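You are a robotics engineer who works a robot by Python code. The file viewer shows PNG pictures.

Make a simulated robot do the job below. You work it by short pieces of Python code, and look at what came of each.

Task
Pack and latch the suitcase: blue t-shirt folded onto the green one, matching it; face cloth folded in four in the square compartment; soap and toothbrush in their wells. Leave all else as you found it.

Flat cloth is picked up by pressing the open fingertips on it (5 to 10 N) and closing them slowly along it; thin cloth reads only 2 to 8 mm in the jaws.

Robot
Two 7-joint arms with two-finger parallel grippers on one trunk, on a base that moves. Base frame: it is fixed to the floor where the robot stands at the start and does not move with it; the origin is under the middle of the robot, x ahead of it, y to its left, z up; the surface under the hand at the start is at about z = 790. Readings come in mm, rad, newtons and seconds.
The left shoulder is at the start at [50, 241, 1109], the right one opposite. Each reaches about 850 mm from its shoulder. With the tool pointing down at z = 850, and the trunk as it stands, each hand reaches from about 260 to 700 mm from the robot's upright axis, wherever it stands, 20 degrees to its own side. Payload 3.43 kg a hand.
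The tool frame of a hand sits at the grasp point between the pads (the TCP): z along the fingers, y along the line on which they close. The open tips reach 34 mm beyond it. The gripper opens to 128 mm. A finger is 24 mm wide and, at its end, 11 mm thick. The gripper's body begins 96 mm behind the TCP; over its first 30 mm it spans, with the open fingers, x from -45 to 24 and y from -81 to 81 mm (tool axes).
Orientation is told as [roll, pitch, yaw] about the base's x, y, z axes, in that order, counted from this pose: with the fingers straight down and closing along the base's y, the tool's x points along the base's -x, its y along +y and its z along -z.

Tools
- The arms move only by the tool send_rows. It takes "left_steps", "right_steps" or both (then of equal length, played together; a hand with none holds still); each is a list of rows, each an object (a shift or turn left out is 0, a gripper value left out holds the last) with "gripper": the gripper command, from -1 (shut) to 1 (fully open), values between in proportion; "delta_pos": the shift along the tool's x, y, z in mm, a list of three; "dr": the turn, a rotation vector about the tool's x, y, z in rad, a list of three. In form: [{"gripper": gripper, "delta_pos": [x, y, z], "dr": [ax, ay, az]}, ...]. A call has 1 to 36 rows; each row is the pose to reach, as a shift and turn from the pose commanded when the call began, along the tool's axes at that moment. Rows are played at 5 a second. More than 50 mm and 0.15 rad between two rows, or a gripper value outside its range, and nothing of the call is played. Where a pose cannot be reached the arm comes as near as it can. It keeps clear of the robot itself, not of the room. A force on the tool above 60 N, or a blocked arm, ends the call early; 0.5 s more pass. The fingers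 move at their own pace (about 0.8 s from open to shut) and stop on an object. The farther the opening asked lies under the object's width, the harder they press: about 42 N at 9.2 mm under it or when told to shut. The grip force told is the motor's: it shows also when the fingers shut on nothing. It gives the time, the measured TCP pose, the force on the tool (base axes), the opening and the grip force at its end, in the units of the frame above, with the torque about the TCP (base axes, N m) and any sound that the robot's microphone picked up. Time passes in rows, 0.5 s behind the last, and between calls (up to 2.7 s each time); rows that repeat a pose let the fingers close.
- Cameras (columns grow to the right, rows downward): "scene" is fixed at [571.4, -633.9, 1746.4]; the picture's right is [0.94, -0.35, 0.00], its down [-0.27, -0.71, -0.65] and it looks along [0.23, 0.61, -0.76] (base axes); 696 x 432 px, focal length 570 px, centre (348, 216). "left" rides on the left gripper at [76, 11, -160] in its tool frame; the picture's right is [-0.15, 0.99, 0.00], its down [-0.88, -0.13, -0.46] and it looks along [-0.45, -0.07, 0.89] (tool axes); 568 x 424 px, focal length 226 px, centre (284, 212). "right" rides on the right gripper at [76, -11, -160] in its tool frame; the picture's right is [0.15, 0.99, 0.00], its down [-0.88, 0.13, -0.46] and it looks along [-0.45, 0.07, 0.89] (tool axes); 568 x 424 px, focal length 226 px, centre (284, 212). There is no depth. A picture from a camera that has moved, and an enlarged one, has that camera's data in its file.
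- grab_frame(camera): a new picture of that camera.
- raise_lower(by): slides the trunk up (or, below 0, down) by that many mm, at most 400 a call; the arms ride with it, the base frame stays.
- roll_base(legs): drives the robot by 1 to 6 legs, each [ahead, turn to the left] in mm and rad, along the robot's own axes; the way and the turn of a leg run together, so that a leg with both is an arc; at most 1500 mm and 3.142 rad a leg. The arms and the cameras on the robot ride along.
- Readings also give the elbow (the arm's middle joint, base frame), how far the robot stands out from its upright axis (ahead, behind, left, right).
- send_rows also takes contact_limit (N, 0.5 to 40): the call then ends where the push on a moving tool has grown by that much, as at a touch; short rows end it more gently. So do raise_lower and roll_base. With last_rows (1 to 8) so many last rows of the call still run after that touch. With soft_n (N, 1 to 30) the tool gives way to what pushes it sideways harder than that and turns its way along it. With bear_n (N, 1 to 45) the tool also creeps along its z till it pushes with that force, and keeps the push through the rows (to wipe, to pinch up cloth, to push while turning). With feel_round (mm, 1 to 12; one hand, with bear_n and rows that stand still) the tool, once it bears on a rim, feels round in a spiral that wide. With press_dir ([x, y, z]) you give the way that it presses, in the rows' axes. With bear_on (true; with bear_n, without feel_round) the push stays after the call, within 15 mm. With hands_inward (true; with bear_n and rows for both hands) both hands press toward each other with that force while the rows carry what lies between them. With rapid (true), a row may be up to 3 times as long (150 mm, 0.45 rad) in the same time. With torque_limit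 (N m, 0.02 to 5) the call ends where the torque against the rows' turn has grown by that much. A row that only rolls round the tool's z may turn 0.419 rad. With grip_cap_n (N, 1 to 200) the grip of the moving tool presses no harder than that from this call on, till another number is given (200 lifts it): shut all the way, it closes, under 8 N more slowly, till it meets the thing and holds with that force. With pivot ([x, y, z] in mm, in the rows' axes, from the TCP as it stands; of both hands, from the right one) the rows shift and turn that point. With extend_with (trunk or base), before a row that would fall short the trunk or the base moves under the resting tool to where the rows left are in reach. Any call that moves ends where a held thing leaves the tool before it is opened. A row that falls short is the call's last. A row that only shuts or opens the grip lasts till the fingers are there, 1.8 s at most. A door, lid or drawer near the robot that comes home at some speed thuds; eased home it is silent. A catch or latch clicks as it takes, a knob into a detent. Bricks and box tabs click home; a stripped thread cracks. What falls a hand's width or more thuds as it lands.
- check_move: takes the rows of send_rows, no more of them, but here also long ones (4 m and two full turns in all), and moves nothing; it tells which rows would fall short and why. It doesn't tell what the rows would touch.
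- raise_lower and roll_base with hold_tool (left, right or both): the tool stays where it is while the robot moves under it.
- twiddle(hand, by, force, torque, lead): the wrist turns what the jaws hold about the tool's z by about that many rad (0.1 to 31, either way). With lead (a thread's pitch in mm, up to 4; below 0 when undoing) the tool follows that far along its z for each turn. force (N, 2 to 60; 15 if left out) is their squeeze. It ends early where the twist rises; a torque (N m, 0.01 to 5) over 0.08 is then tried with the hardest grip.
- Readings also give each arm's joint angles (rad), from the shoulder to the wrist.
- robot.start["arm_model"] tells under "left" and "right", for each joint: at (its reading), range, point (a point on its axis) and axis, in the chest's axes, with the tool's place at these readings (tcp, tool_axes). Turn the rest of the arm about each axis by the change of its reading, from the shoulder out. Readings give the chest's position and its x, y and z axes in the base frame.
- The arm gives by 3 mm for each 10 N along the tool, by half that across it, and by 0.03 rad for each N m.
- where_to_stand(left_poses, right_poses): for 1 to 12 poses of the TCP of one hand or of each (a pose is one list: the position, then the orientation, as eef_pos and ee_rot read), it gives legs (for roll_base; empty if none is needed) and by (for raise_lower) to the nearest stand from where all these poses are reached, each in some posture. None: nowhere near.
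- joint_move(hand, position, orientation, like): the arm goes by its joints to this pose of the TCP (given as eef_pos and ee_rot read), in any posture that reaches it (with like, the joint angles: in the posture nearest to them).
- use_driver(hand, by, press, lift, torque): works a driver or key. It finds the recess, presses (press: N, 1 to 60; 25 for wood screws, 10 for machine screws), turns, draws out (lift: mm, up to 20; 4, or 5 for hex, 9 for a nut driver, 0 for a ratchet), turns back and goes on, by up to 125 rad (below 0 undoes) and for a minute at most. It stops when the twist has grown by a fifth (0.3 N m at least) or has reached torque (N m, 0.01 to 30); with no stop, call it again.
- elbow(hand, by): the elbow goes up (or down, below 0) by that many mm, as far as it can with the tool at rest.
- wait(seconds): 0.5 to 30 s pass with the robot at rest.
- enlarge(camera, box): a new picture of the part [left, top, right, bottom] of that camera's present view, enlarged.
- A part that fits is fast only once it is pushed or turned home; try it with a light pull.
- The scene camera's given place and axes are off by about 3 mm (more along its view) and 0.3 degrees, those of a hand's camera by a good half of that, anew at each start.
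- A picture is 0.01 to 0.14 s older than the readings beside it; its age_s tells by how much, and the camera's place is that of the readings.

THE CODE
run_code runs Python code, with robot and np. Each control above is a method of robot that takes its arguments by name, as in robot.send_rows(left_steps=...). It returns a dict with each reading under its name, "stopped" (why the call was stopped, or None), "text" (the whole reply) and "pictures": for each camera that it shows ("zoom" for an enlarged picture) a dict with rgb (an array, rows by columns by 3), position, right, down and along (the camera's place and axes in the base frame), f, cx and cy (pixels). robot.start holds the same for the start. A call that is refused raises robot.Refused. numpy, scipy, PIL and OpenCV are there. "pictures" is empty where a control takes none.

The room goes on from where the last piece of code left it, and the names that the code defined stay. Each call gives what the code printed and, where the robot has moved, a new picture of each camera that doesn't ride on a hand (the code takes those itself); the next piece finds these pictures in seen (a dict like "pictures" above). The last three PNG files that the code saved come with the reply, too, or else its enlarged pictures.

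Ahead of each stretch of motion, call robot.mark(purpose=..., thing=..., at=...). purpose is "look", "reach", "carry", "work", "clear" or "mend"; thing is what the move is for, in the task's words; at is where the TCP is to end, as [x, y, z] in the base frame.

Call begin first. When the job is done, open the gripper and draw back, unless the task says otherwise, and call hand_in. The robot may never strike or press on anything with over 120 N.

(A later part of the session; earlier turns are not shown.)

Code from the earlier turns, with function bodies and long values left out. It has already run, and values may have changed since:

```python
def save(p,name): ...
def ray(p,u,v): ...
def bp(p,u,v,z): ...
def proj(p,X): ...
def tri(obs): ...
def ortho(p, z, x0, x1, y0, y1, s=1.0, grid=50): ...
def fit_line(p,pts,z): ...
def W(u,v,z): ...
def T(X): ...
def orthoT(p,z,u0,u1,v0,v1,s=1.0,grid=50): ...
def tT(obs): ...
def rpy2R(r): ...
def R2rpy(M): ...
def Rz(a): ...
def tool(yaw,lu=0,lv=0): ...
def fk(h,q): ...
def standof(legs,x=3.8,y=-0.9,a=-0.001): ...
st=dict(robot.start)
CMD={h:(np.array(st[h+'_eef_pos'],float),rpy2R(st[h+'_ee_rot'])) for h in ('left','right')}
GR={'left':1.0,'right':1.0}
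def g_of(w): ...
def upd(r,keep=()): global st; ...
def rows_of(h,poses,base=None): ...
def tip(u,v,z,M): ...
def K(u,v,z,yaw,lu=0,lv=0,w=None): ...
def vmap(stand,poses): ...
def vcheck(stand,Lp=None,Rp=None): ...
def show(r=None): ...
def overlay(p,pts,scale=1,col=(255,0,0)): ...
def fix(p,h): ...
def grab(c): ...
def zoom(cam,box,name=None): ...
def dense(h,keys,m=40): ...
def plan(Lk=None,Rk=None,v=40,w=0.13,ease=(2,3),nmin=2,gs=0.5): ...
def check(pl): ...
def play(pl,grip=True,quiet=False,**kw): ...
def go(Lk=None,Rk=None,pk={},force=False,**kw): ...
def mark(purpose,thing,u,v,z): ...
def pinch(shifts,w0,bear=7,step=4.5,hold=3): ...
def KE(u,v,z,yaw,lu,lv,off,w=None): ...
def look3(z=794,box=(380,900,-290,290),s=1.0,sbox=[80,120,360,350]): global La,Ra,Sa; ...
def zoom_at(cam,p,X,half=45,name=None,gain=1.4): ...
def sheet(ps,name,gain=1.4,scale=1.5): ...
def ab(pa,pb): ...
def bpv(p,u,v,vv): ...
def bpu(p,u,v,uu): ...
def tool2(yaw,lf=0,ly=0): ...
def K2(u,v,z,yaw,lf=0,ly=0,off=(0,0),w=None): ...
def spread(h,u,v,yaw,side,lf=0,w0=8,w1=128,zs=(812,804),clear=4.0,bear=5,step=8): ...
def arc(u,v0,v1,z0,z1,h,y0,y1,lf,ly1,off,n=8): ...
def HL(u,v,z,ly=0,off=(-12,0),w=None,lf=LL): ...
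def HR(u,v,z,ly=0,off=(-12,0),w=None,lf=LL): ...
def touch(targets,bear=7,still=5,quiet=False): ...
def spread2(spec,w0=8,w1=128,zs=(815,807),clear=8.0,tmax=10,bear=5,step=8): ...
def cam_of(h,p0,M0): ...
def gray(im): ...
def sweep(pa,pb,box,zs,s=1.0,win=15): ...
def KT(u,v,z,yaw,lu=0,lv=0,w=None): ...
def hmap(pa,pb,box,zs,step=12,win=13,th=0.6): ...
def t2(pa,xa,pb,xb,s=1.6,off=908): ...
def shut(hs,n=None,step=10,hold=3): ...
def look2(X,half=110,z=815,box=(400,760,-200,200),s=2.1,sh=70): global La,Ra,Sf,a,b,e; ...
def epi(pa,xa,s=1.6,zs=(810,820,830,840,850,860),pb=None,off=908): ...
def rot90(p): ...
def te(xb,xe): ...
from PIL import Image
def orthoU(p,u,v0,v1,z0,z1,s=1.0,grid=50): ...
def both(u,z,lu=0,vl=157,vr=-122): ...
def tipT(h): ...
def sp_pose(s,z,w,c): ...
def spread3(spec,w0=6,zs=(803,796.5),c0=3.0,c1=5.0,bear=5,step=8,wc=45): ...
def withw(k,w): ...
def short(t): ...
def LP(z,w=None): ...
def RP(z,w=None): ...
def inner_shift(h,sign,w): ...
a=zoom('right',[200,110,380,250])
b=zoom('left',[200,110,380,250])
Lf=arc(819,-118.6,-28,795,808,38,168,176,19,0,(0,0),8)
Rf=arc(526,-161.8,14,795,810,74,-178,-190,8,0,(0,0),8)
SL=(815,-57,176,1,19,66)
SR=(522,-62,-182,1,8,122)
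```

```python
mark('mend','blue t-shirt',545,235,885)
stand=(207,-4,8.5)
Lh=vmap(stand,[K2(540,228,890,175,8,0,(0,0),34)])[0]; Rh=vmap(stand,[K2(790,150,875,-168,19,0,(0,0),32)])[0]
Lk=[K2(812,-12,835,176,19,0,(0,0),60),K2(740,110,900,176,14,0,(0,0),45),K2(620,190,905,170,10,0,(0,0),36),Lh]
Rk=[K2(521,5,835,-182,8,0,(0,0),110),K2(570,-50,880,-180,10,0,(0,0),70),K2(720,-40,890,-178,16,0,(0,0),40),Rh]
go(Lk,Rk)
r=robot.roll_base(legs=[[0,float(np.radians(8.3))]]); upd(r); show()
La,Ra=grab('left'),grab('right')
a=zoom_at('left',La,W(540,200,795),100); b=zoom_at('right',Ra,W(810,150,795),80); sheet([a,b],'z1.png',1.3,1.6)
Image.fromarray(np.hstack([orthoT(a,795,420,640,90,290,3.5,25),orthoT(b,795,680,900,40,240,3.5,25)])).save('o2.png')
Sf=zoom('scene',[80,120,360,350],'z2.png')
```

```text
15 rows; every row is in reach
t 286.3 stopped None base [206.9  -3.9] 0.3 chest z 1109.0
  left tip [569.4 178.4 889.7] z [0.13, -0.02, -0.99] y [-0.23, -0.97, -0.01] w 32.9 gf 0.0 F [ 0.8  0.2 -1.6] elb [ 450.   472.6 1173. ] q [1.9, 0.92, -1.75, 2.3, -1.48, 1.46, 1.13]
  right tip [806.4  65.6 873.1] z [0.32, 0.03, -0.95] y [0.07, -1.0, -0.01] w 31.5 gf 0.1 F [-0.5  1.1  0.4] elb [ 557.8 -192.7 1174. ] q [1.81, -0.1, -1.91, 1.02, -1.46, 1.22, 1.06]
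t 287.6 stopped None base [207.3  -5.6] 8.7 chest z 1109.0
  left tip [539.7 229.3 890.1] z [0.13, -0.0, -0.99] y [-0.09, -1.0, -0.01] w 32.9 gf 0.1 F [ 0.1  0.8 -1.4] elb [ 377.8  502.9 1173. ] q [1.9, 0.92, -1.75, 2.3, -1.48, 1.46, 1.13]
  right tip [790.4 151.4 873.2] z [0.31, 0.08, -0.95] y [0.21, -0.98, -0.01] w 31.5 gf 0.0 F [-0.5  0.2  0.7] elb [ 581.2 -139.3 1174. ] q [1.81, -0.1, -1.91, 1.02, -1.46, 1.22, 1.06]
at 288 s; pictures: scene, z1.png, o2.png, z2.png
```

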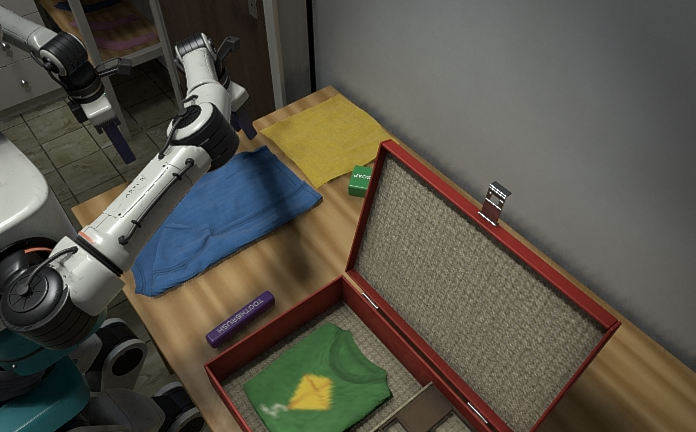

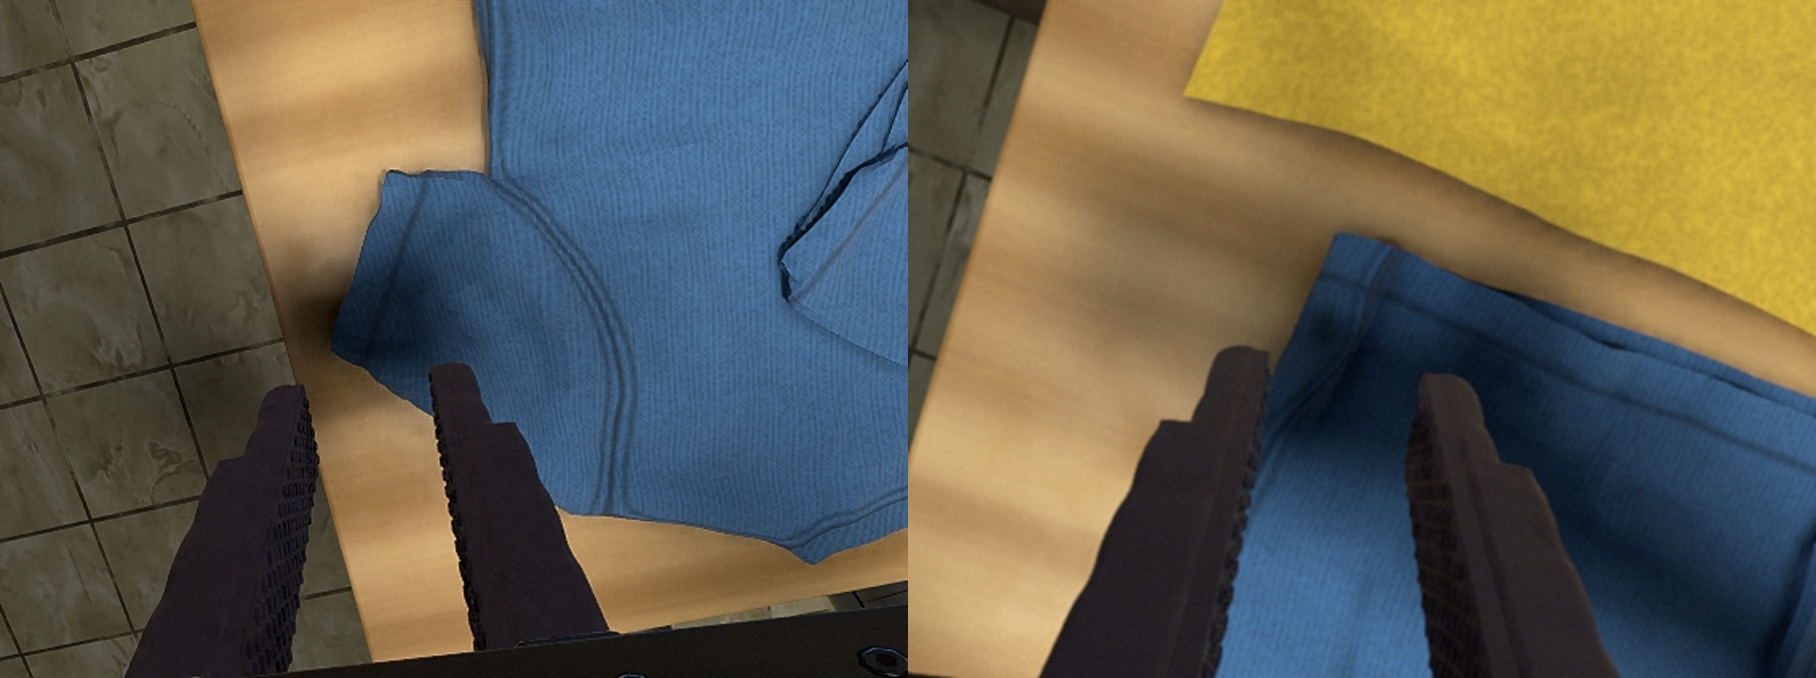

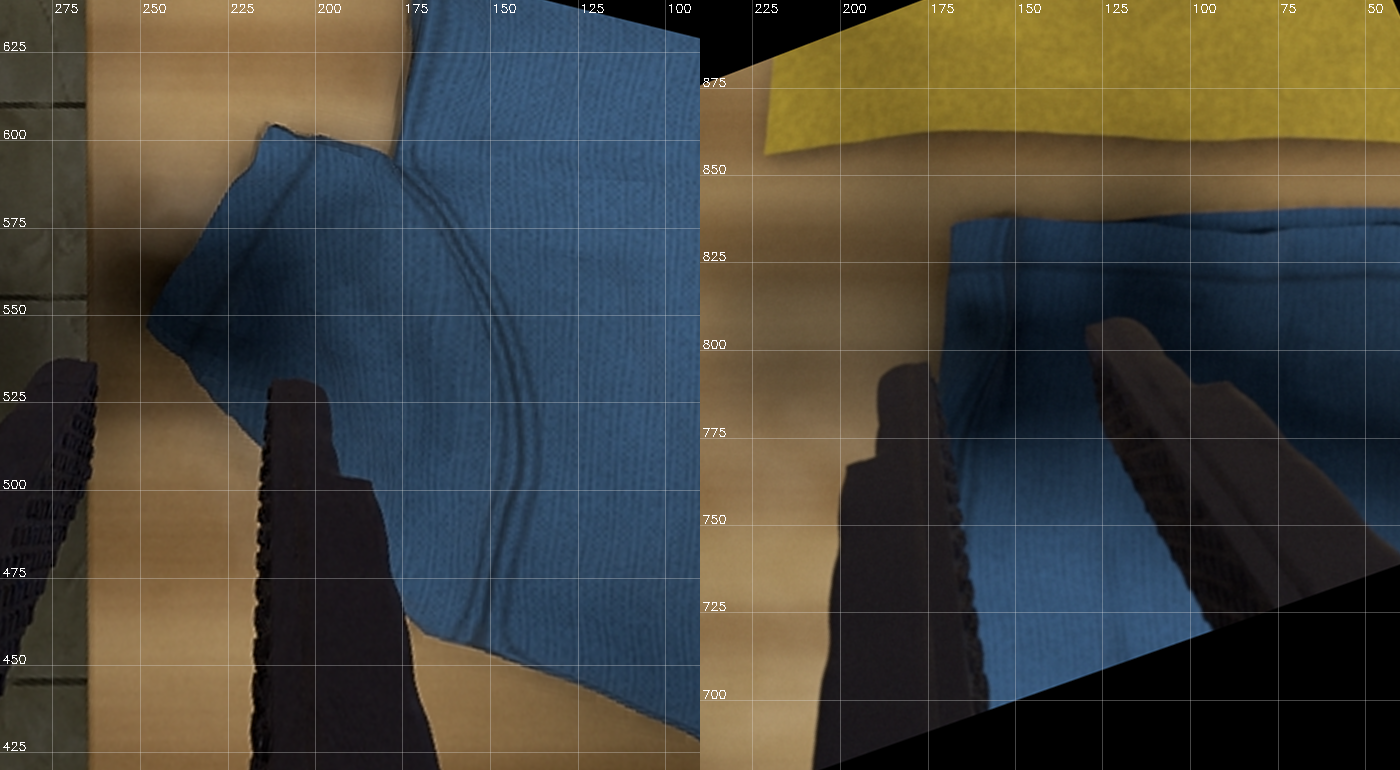

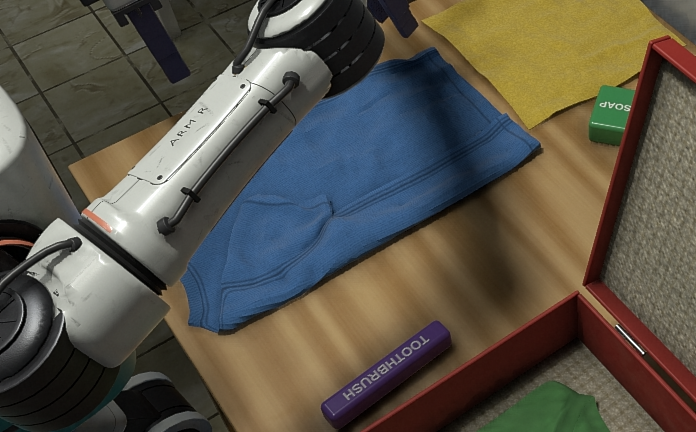

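```python
a=zoom('left',[330,150,568,330]); 
Image.fromarray(np.hstack([orthoT(p,795,380,640,-100,160,3,25) for p in (a,Sf)])).save('o2.png')
mark('mend','blue t-shirt',545,234,792)
def LP(z,w=None): return K2(543,234,z,178,8,0,(0,0),w)
def RP(z,w=None): return K2(811,161.5,z,-170,19,0,(0,0),w)
go([LP(818,33)],[RP(815,29)],pk=dict(v=25))
touch({'left':[LP(z) for z in (806,796)],'right':[RP(z) for z in (805,797)]},bear=7,still=5)
a=zoom('left',[200,110,380,250]); b=zoom('right',[200,110,380,250]); sheet([a,b],'z1.png',1.5,1.6)
```

```text
6 rows; every row is in reach
t 289.2 stopped None base [207.3  -5.6] 8.7 chest z 1109.0
  left tip [542.7 233.4 818. ] z [0.13, -0.01, -0.99] y [-0.04, -1.0, 0.0] w 32.9 gf 0.1 F [-0.2  0.8 -1. ] elb [ 384.7  504.9 1138. ] q [1.74, 0.92, -1.85, 2.3, -1.71, 1.35, 1.2]
  right tip [811.3 161.3 815. ] z [0.32, 0.06, -0.95] y [0.18, -0.98, 0.0] w 28.3 gf 0.0 F [-0.3  0.7  0.1] elb [ 575.4 -108.1 1130. ] q [1.67, -0.21, -1.96, 0.8, -1.5, 1.16, 1.02]
t 290.8 stopped None base [207.3  -5.6] 8.7 chest z 1109.2
  left tip [543.4 233.3 793.9] z [0.14, -0.01, -0.99] y [-0.04, -1.0, 0.0] w 32.5 gf 0.1 F [-0.7  2.5  7.6] elb [ 386.6  504.3 1125. ] q [1.68, 0.92, -1.87, 2.29, -1.8, 1.31, 1.21]
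  right tip [812.4 161.6 795.7] z [0.33, 0.05, -0.94] y [0.18, -0.98, 0.01] w 28.7 gf 0.4 F [-1.5  0.5  7.2] elb [ 574.7 -103.6 1117. ] q [1.62, -0.23, -1.98, 0.77, -1.52, 1.13, 1.02]
  > left_mean force: [-1.61, 2.17, 8.88]
  > right_mean force: [-1.36, -0.05, 6.83]
at 291 s; pictures: scene, o2.png, z1.png
```

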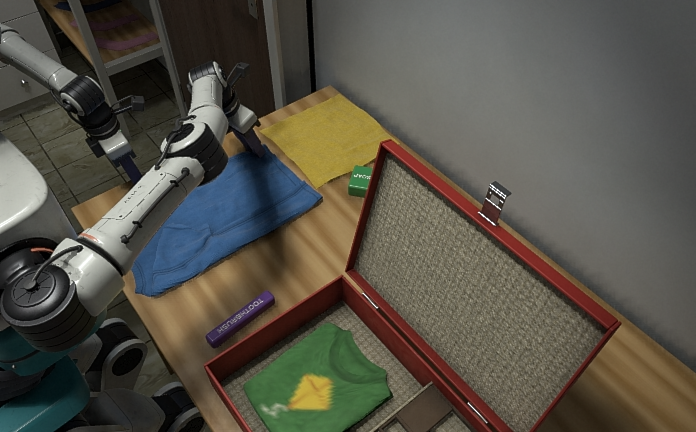

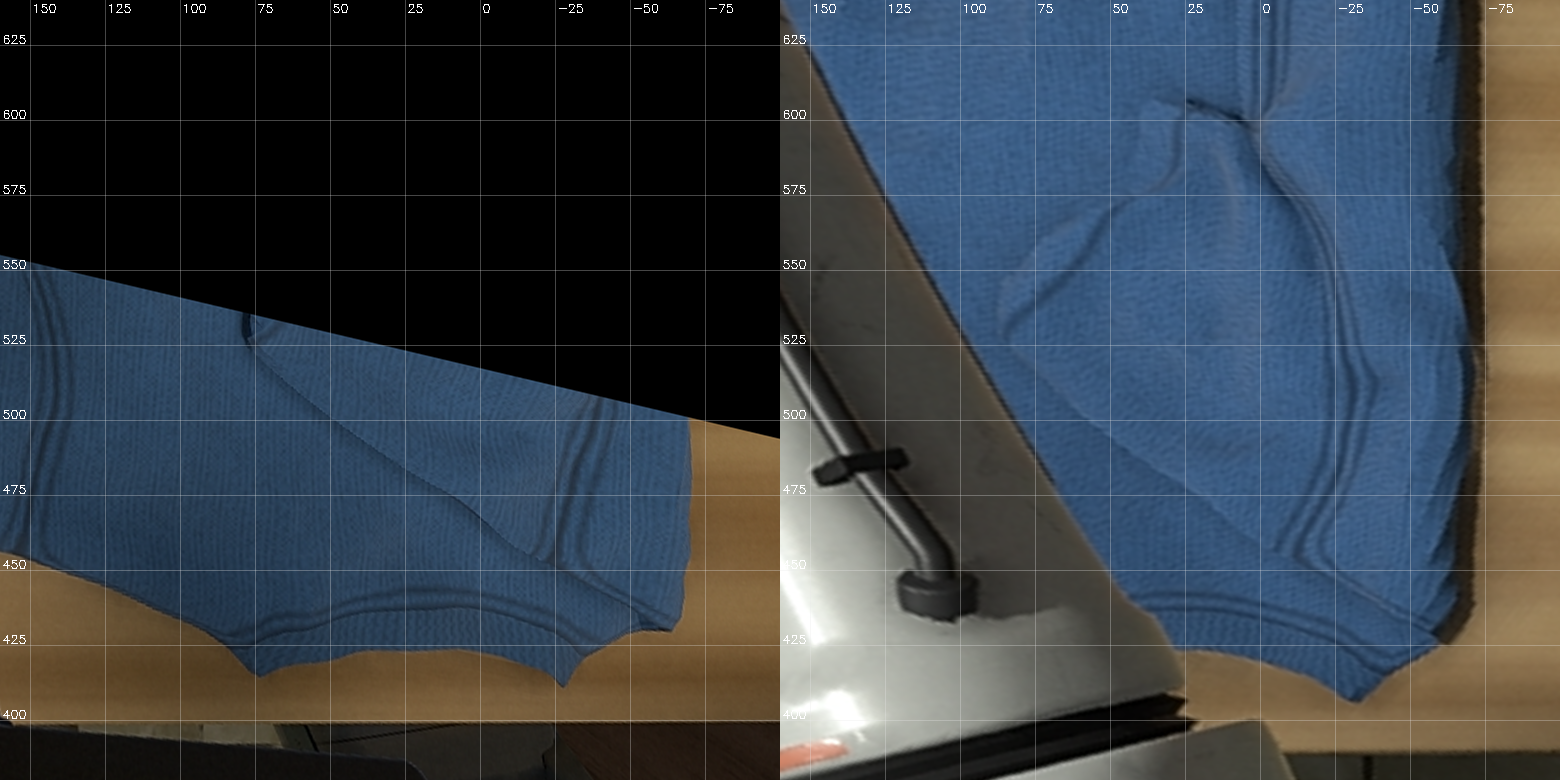

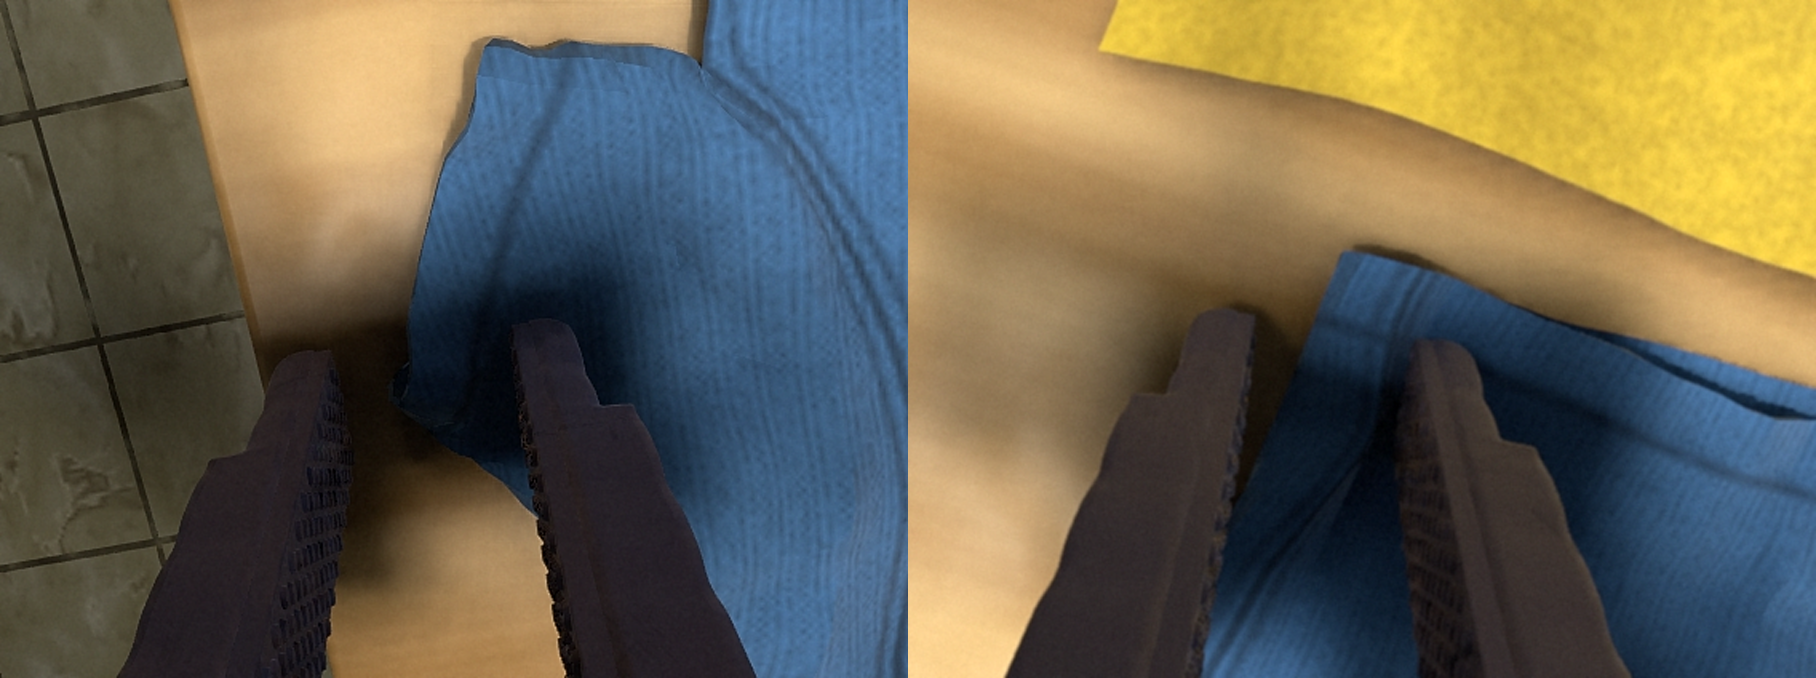

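```python
pinch({'left':inner_shift('left',1,32),'right':inner_shift('right',1,28)},31)
assert st['left_gripper_width']>1.5 and st['right_gripper_width']>1.5
mark('mend','blue t-shirt',543,26,812)
tl,tr=tipT('left'),tipT('right')
Lf=arc(tl[0],tl[1],26,795,812,80,178,186,8,0,(0,0),8)
Rf=arc(tr[0],tr[1],84,796,806,28,-170,-176,19,0,(0,0),8)
go(Lf,Rf,pk=dict(v=20))
look3(z=799,box=(380,880,-200,260),s=1.3)
```

```text
t 293.0 stopped None base [207.3  -5.6] 8.7 chest z 1109.1
  left tip [543.4 220.2 794.1] z [0.15, -0.01, -0.99] y [-0.03, -1.0, 0.0] w 3.8 gf 4.8 F [0.  3.7 7.1] elb [ 398.8  496.3 1124. ] q [1.67, 0.87, -1.86, 2.29, -1.81, 1.32, 1.27]
  right tip [814.4 152.1 795.8] z [0.33, 0.06, -0.94] y [0.18, -0.98, -0.0] w 3.5 gf 4.9 F [-1.8  2.3  6.6] elb [ 579.9 -116.8 1121. ] q [1.64, -0.18, -1.98, 0.83, -1.53, 1.12, 1.04]
  > left_mean force: [-1.31, 3.43, 7.88]
  > right_mean force: [-2.42, 1.56, 6.62]
17 rows; every row is in reach
t 296.9 stopped None base [207.3  -5.6] 8.7 chest z 1109.3
  left tip [542.4  25.5 808.7] z [0.13, 0.02, -0.99] y [0.1, -1.0, -0.0] w 3.8 gf 5.3 F [-0.1  0.7 -0.3] elb [ 521.3  314.4 1145. ] q [1.7, 0.15, -1.79, 2.01, -1.67, 1.37, 1.82]
  right tip [814.8  82.1 801.6] z [0.32, 0.02, -0.95] y [0.07, -1.0, 0.0] w 3.1 gf 3.9 F [-0.1  1.1  0.7] elb [ 595.9 -178.6 1145. ] q [1.71, 0.02, -2.01, 1.12, -1.56, 1.12, 1.21]
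at 297 s; pictures: scene, z1.png, o2.png, o3.png
```

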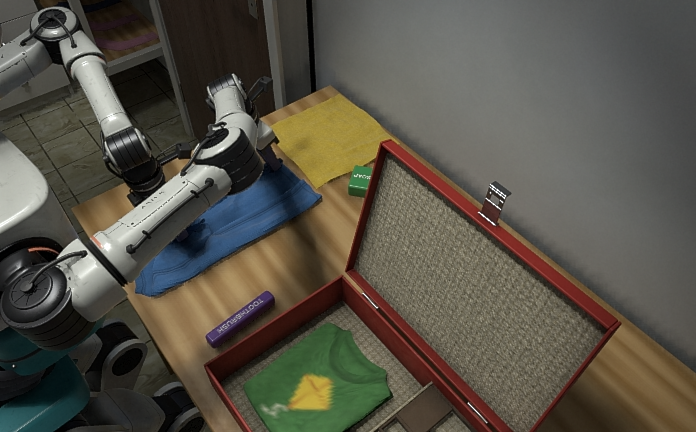

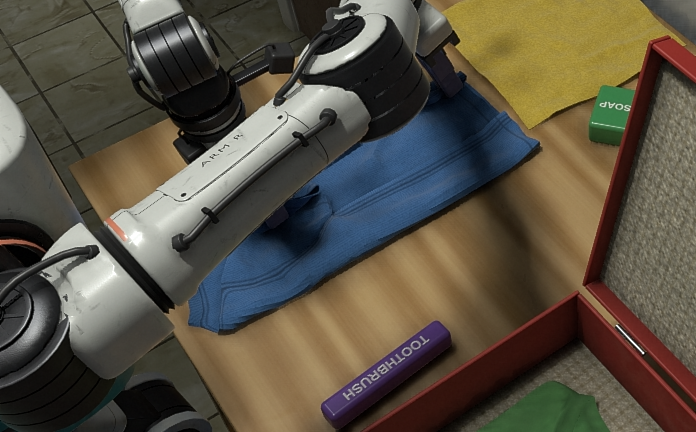

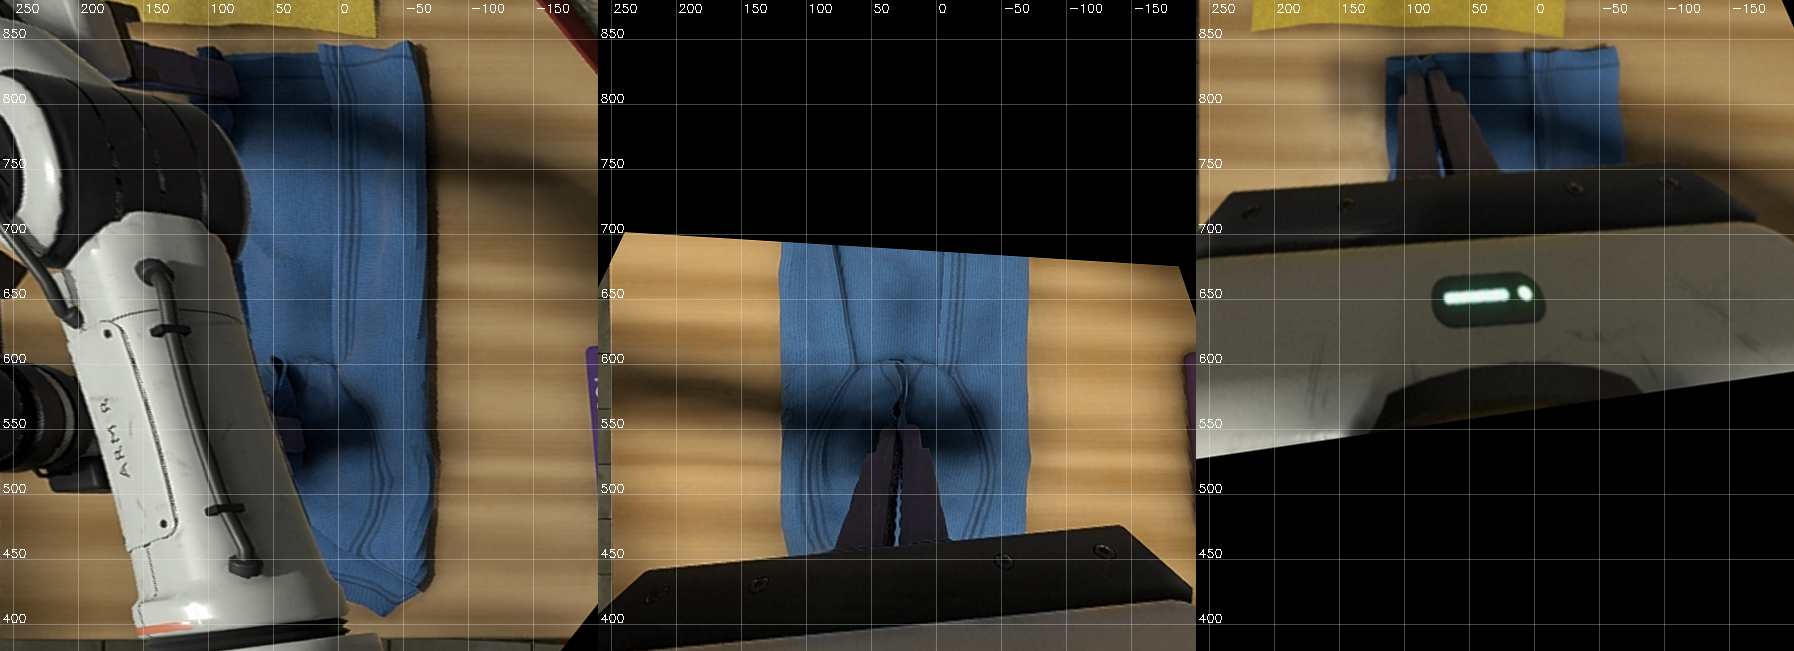

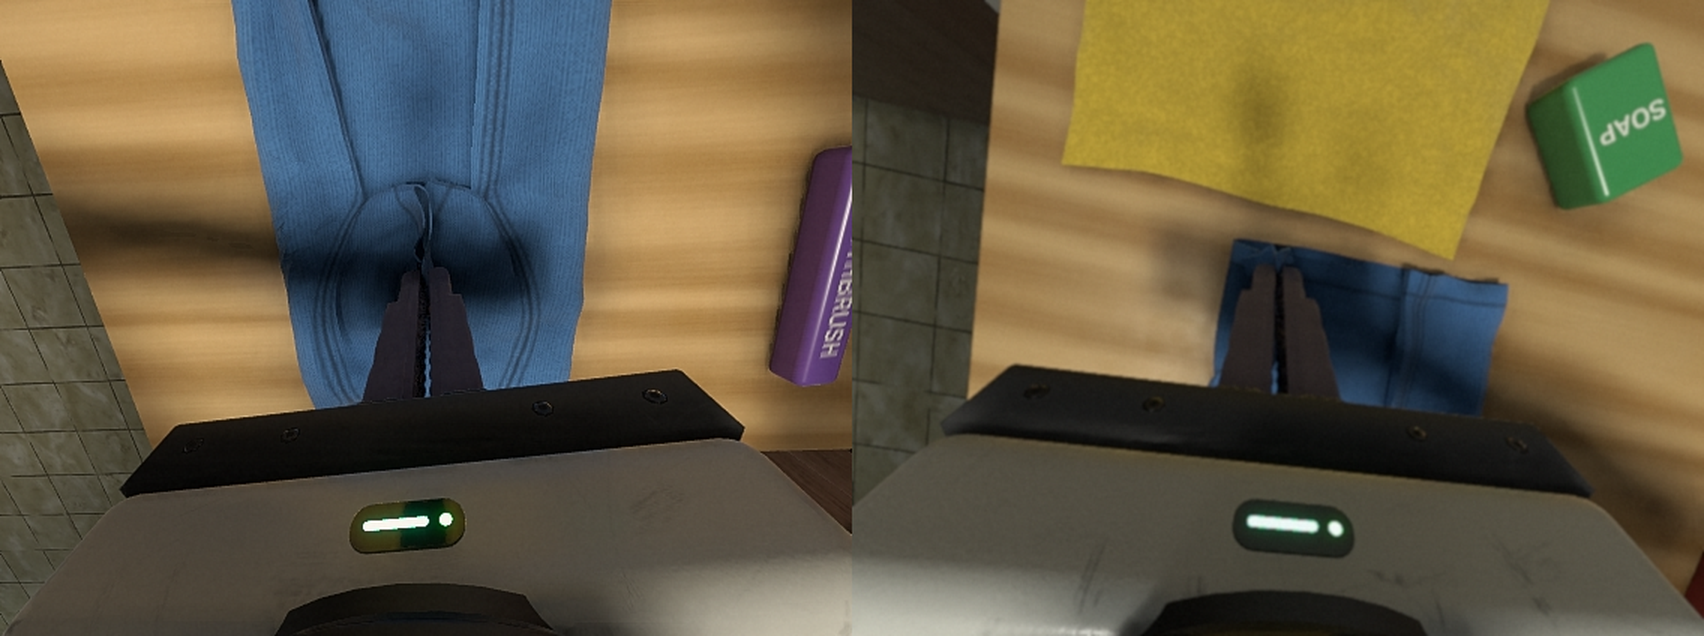

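```python
mark('mend','blue t-shirt',543,8,808)
go([K2(542.5,8,808,186,8)],[K2(815,65,802,-176,19)],pk=dict(v=8,ease=(0,1)))
La,Ra=grab('left'),grab('right')
Image.fromarray(np.hstack([orthoT(La,799,440,710,-110,160,3,25),orthoT(Ra,799,610,880,-110,160,3,25)])).save('o2.png')
```

```text
3 rows; every row is in reach
t 298.4 stopped None base [207.3  -5.6] 8.7 chest z 1109.3
  left tip [542.    7.6 804.5] z [0.13, 0.02, -0.99] y [0.11, -0.99, -0.0] w 4.2 gf 5.4 F [ 0.4  1.3 -0.3] elb [ 525.6  295.2 1141. ] q [1.69, 0.09, -1.78, 1.96, -1.68, 1.38, 1.84]
  right tip [815.2  64.1 802.8] z [0.32, 0.02, -0.95] y [0.07, -1.0, 0.0] w 3.1 gf 4.6 F [-0.8  0.1  0.9] elb [ 598.7 -196.3 1150. ] q [1.73, 0.08, -2.02, 1.19, -1.57, 1.11, 1.22]
at 298 s; pictures: scene, o2.png
```

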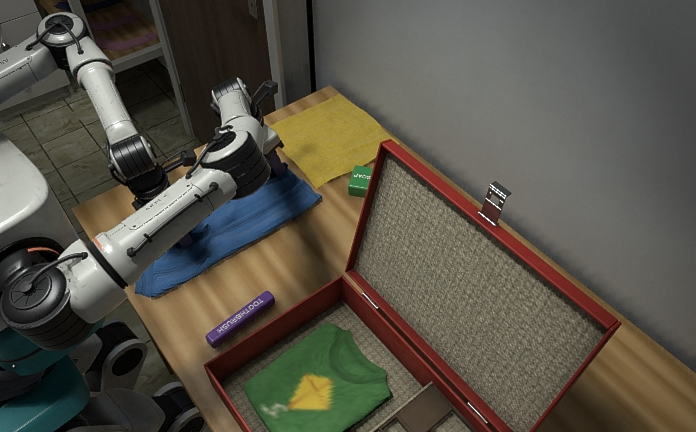

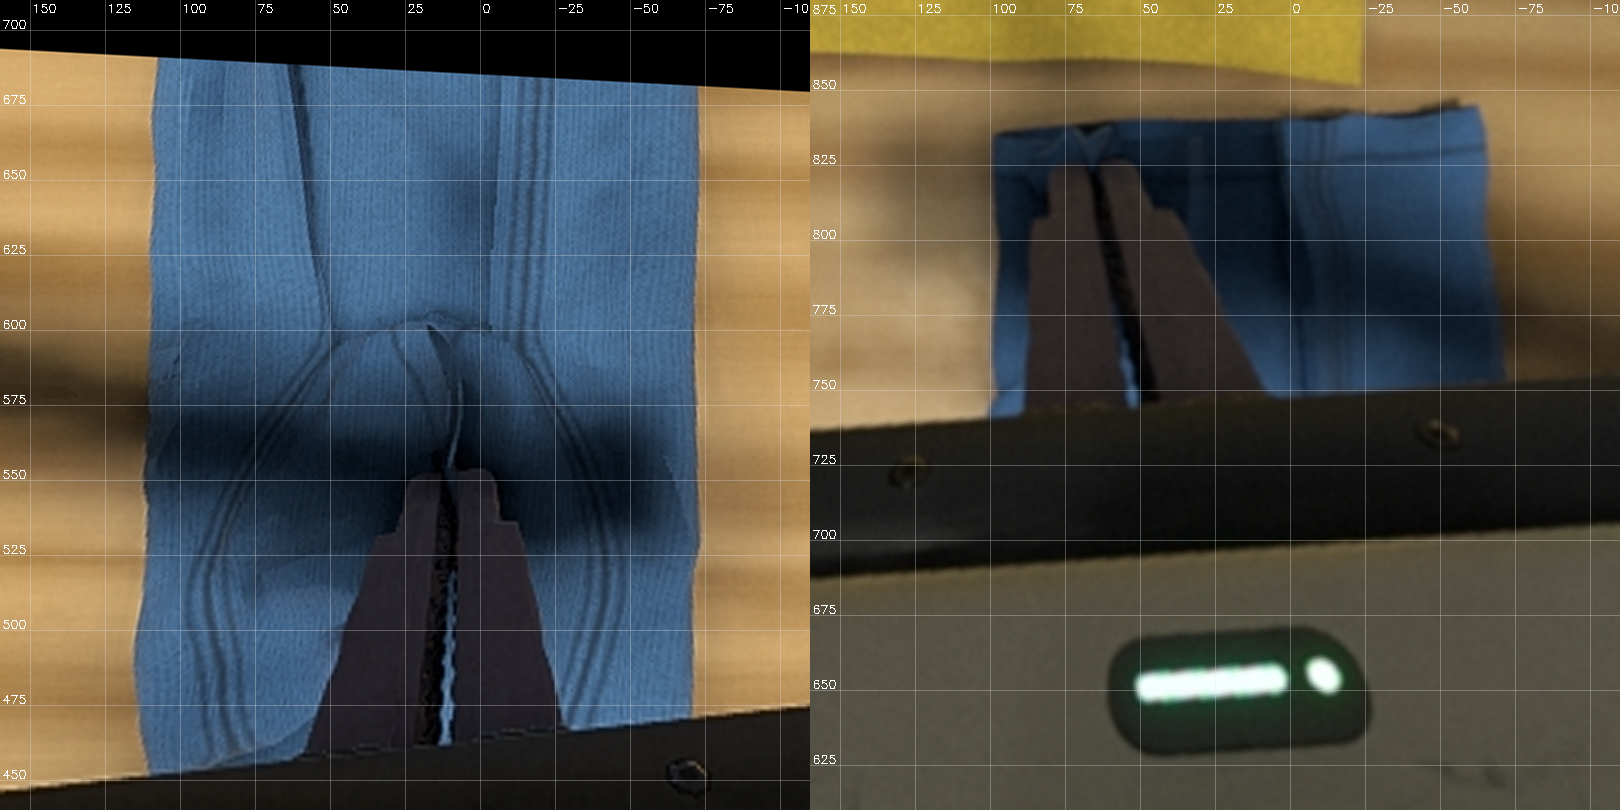

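```python
def spread4(spec,w0=6,bear=5,step=8,wc=45):
    """spec: hand -> (u,v of the pinning finger's outer edge, yaw, side, lf, w1, c0, c1, z of contact)"""
    touch({h:[sp_pose(s,s[8]+dz,w0,s[6]) for dz in (9,1)] for h,s in spec.items()},bear=bear,still=3,quiet=True)
    n=int(np.ceil(max(s[5]-w0 for s in spec.values())/step)); args={}
    for h,s in spec.items():
        p0,M0=CMD[h]; pu,pv,zp=T(p0+M0@np.array([0,s[3]*(w0/2+11),34.])); print(h,'pin',round(pu,1),round(pv,1),round(zp,1),st[h+'_ft_force'])
        ws=list(np.linspace(w0,s[5],n+1)[1:])+[s[5]]*2; ps=[]
        for i,w in enumerate(ws):
            wl=ws[i-1] if i else w0
            k_=sp_pose((pu,pv)+tuple(s[2:]),zp,wl,np.interp(wl,[wc-15,wc+15],[s[6],s[7]])); ps.append((k_[0],k_[1],g_of(w)))
        args[h+'_steps']=rows_of(h,ps); GR[h]=g_of(s[5])
    r=robot.send_rows(bear_n=bear,**args); upd(r,keep=[h for h in CMD if h not in spec]); show()
def above(s,z,w0=6): return withw(sp_pose(s,z,w0,s[6]),w0)
mark('mend','blue t-shirt',535,70,797)
go([K2(542,8,805,186,8,0,(0,0),18)],[K2(815,64,802,-176,19,0,(0,0),18)],pk=dict(gs=0.1,ease=(0,0)))
SL=(533,88,182,-1,8,116,4,9,795.5); SR=(814,98,-177,-1,19,62,3,6,796)
go([K2(539,7,838,186,8,0,(0,0),18),K2(534,55,844,184,8,0,(0,0),10),above(SL,818)],
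   [K2(809,63,826,-176,19,0,(0,0),18),K2(808,80,830,-176,19,0,(0,0),10),above(SR,816)],pk=dict(v=25))
spread4({'left':SL,'right':SR})
look3(z=799,box=(380,880,-200,260),s=1.3)
```

```text
3 rows; every row is in reach
t 299.5 stopped None base [207.3  -5.6] 8.7 chest z 1109.3
  left tip [542.    7.6 801.8] z [0.13, 0.02, -0.99] y [0.11, -0.99, -0.0] w 17.8 gf 0.0 F [ 0.5  0.7 -0.6] elb [ 526.6  294.9 1139. ] q [1.68, 0.09, -1.79, 1.96, -1.68, 1.37, 1.85]
  right tip [815.3  64.  803. ] z [0.33, 0.01, -0.95] y [0.07, -1.0, 0.01] w 18.2 gf 0.1 F [-0.5  0.5  0.9] elb [ 598. -195. 1151.] q [1.73, 0.08, -2.02, 1.19, -1.58, 1.11, 1.23]
8 rows; every row is in reach
t 301.8 stopped None base [207.3  -5.6] 8.7 chest z 1109.3
  left tip [532.9  73.9 816.6] z [0.14, -0.14, -0.98] y [0.01, -0.99, 0.14] w 6.3 gf 0.0 F [ 0.7  0.2 -1. ] elb [ 483.4  406.3 1133. ] q [1.67, 0.47, -1.76, 2.23, -1.74, 1.27, 1.66]
  right tip [814.3  83.7 818.3] z [0.33, -0.09, -0.94] y [0.02, -0.99, 0.1] w 7.3 gf 0.0 F [-0.3  0.8  0.2] elb [ 587.9 -147.7 1150. ] q [1.73, -0.08, -2.02, 1.01, -1.54, 1.25, 1.22]
left pin 533.0 87.2 794.1 [-0.5, 3.5, 6.3]
right pin 815.1 97.5 796.6 [-1.7, 1.0, 6.9]
t 306.7 stopped None base [207.3  -5.6] 8.7 chest z 1109.3
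  left tip [534.4  19.6 798.7] z [0.14, -0.05, -0.99] y [0.02, -1.0, 0.06] w 115.8 gf 0.2 F [0.4 0.9 2.5] elb [ 519.5  328.6 1122. ] q [1.62, 0.2, -1.76, 2.06, -1.76, 1.35, 1.77]
  right tip [816.2  56.6 799.6] z [0.33, -0.05, -0.94] y [0.03, -1.0, 0.06] w 61.9 gf 0.8 F [-1.   2.9  4.2] elb [ 596.6 -183.  1148. ] q [1.72, 0.04, -2.03, 1.14, -1.58, 1.17, 1.25]
at 307 s; pictures: scene, z1.png, o2.png, o3.png
```

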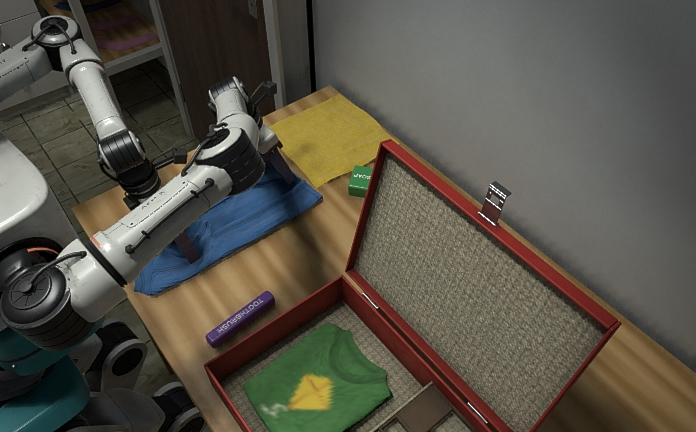

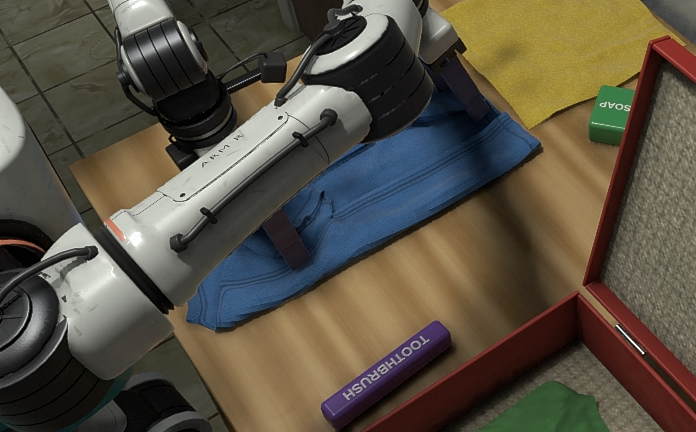

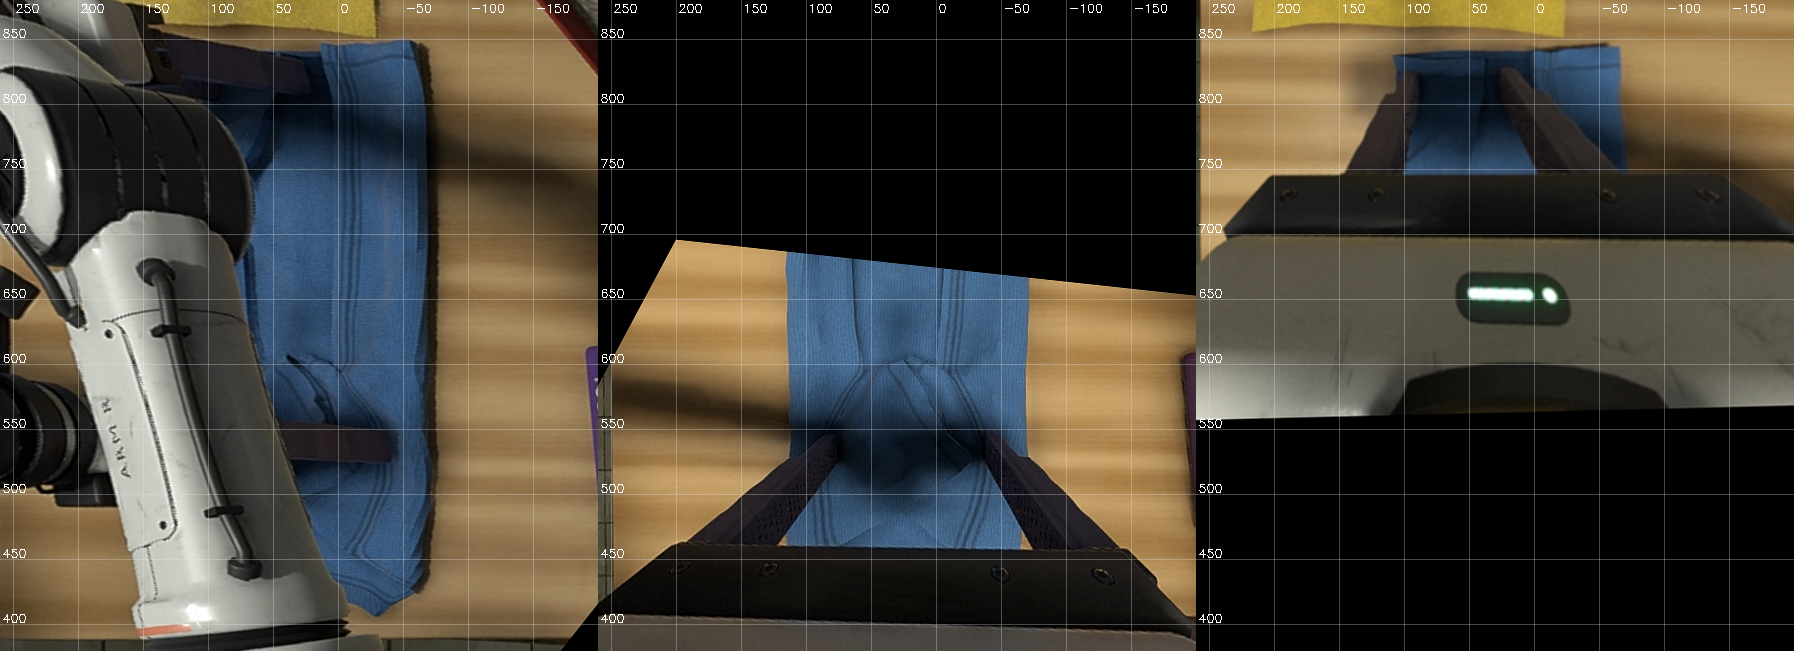

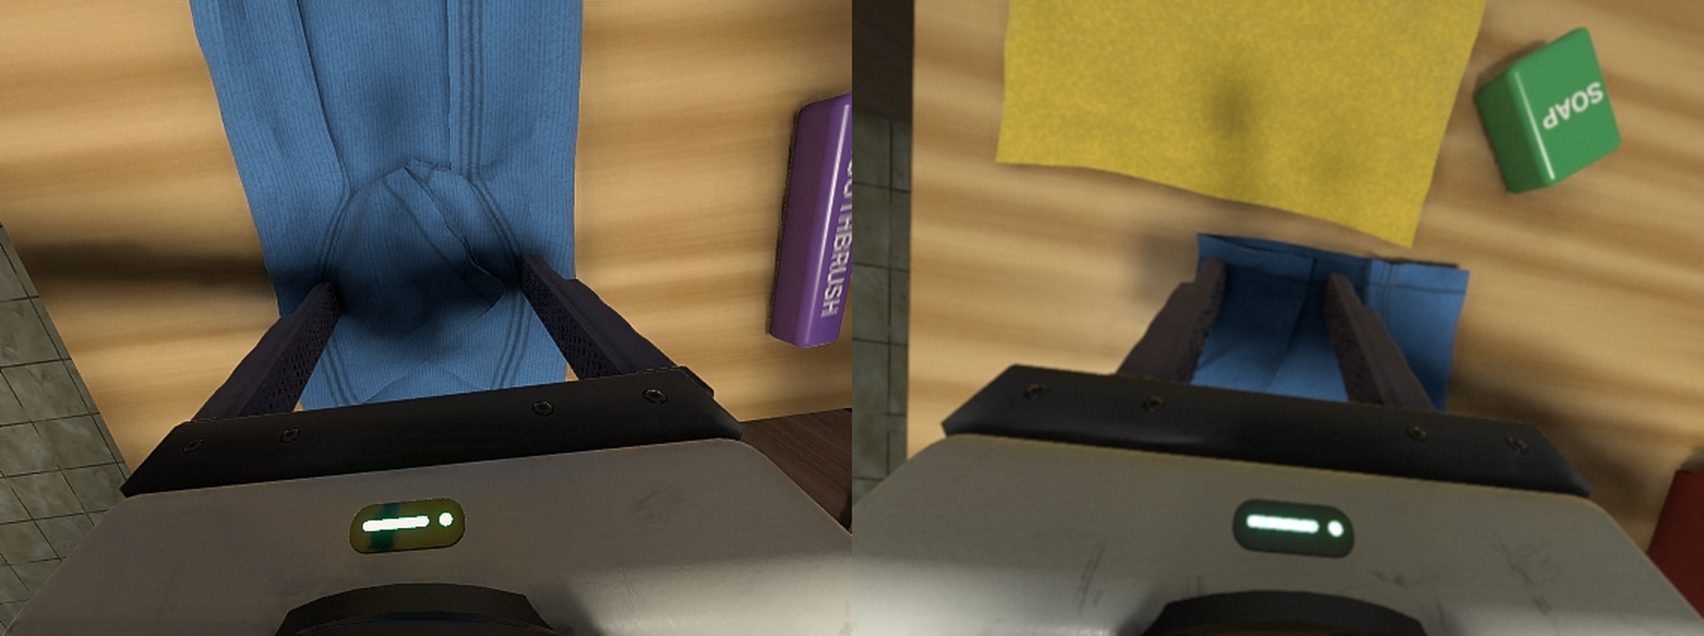

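```python
mark('mend','blue t-shirt',822,20,860)
stand=(207,-4,0.3)
Lh=vmap(stand,[HL(815,97,865,-3,w=34)])[0]; Rh=vmap(stand,[HR(818,-57,865,-3,w=34)])[0]
Lk=[K2(531,22,840,182,8,0,(0,0),110),K2(570,130,890,150,8,0,(0,0),70),K2(700,180,890,118,14,0,(0,0),40),Lh]
Rk=[K2(806,54,835,-177,19,0,(0,0),58),K2(790,0,875,-150,16,0,(0,0),45),K2(805,10,875,-110,16,0,(0,0),36),Rh]
go(Lk,Rk)
r=robot.roll_base(legs=[[0,float(np.radians(-8.4))]]); upd(r); show()
La,Ra=grab('left'),grab('right')
a=zoom_at('left',La,W(820,50,795),130); b=zoom_at('right',Ra,W(820,-10,795),130); sheet([a,b],'z1.png',1.3,1.6)
Image.fromarray(np.hstack([orthoT(p,796,720,900,-100,140,3.5,25) for p in (a,b)])).save('o2.png')
Sf=zoom('scene',[80,120,360,350],'z2.png')
```

```text
18 rows; every row is in reach
t 311.6 stopped None base [207.3  -5.6] 8.7 chest z 1108.6
  left tip [795.  172.  865.9] z [-0.0, -0.32, -0.95] y [-0.99, -0.13, 0.05] w 33.2 gf 0.1 F [ 0.3  1.  -0.4] elb [ 510.9  354.5 1107. ] q [1.56, 0.28, -1.48, 0.82, -1.33, 1.5, -1.05]
  right tip [817.1  42.3 866.7] z [-0.1, 0.29, -0.95] y [0.98, 0.17, -0.06] w 33.9 gf 0.1 F [ 1.1 -1.1  1. ] elb [ 602.4 -214.3 1124. ] q [1.62, 0.15, -1.65, 0.7, -1.18, 1.45, -1.04]
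t 312.9 stopped None base [206.4  -7.8] 0.1 chest z 1108.6
  left tip [814.7  84.3 866. ] z [-0.05, -0.32, -0.95] y [-1.0, 0.02, 0.05] w 33.2 gf 0.1 F [1.  1.1 0.7] elb [ 560.6  306.1 1107. ] q [1.56, 0.29, -1.48, 0.82, -1.33, 1.5, -1.05]
  right tip [818.  -48.4 865.9] z [-0.06, 0.3, -0.95] y [1.0, 0.02, -0.06] w 33.9 gf 0.0 F [-0.6 -0.8  2.2] elb [ 567.7 -270.4 1123. ] q [1.62, 0.15, -1.65, 0.7, -1.18, 1.45, -1.05]
at 313 s; pictures: scene, z1.png, o2.png, z2.png
```

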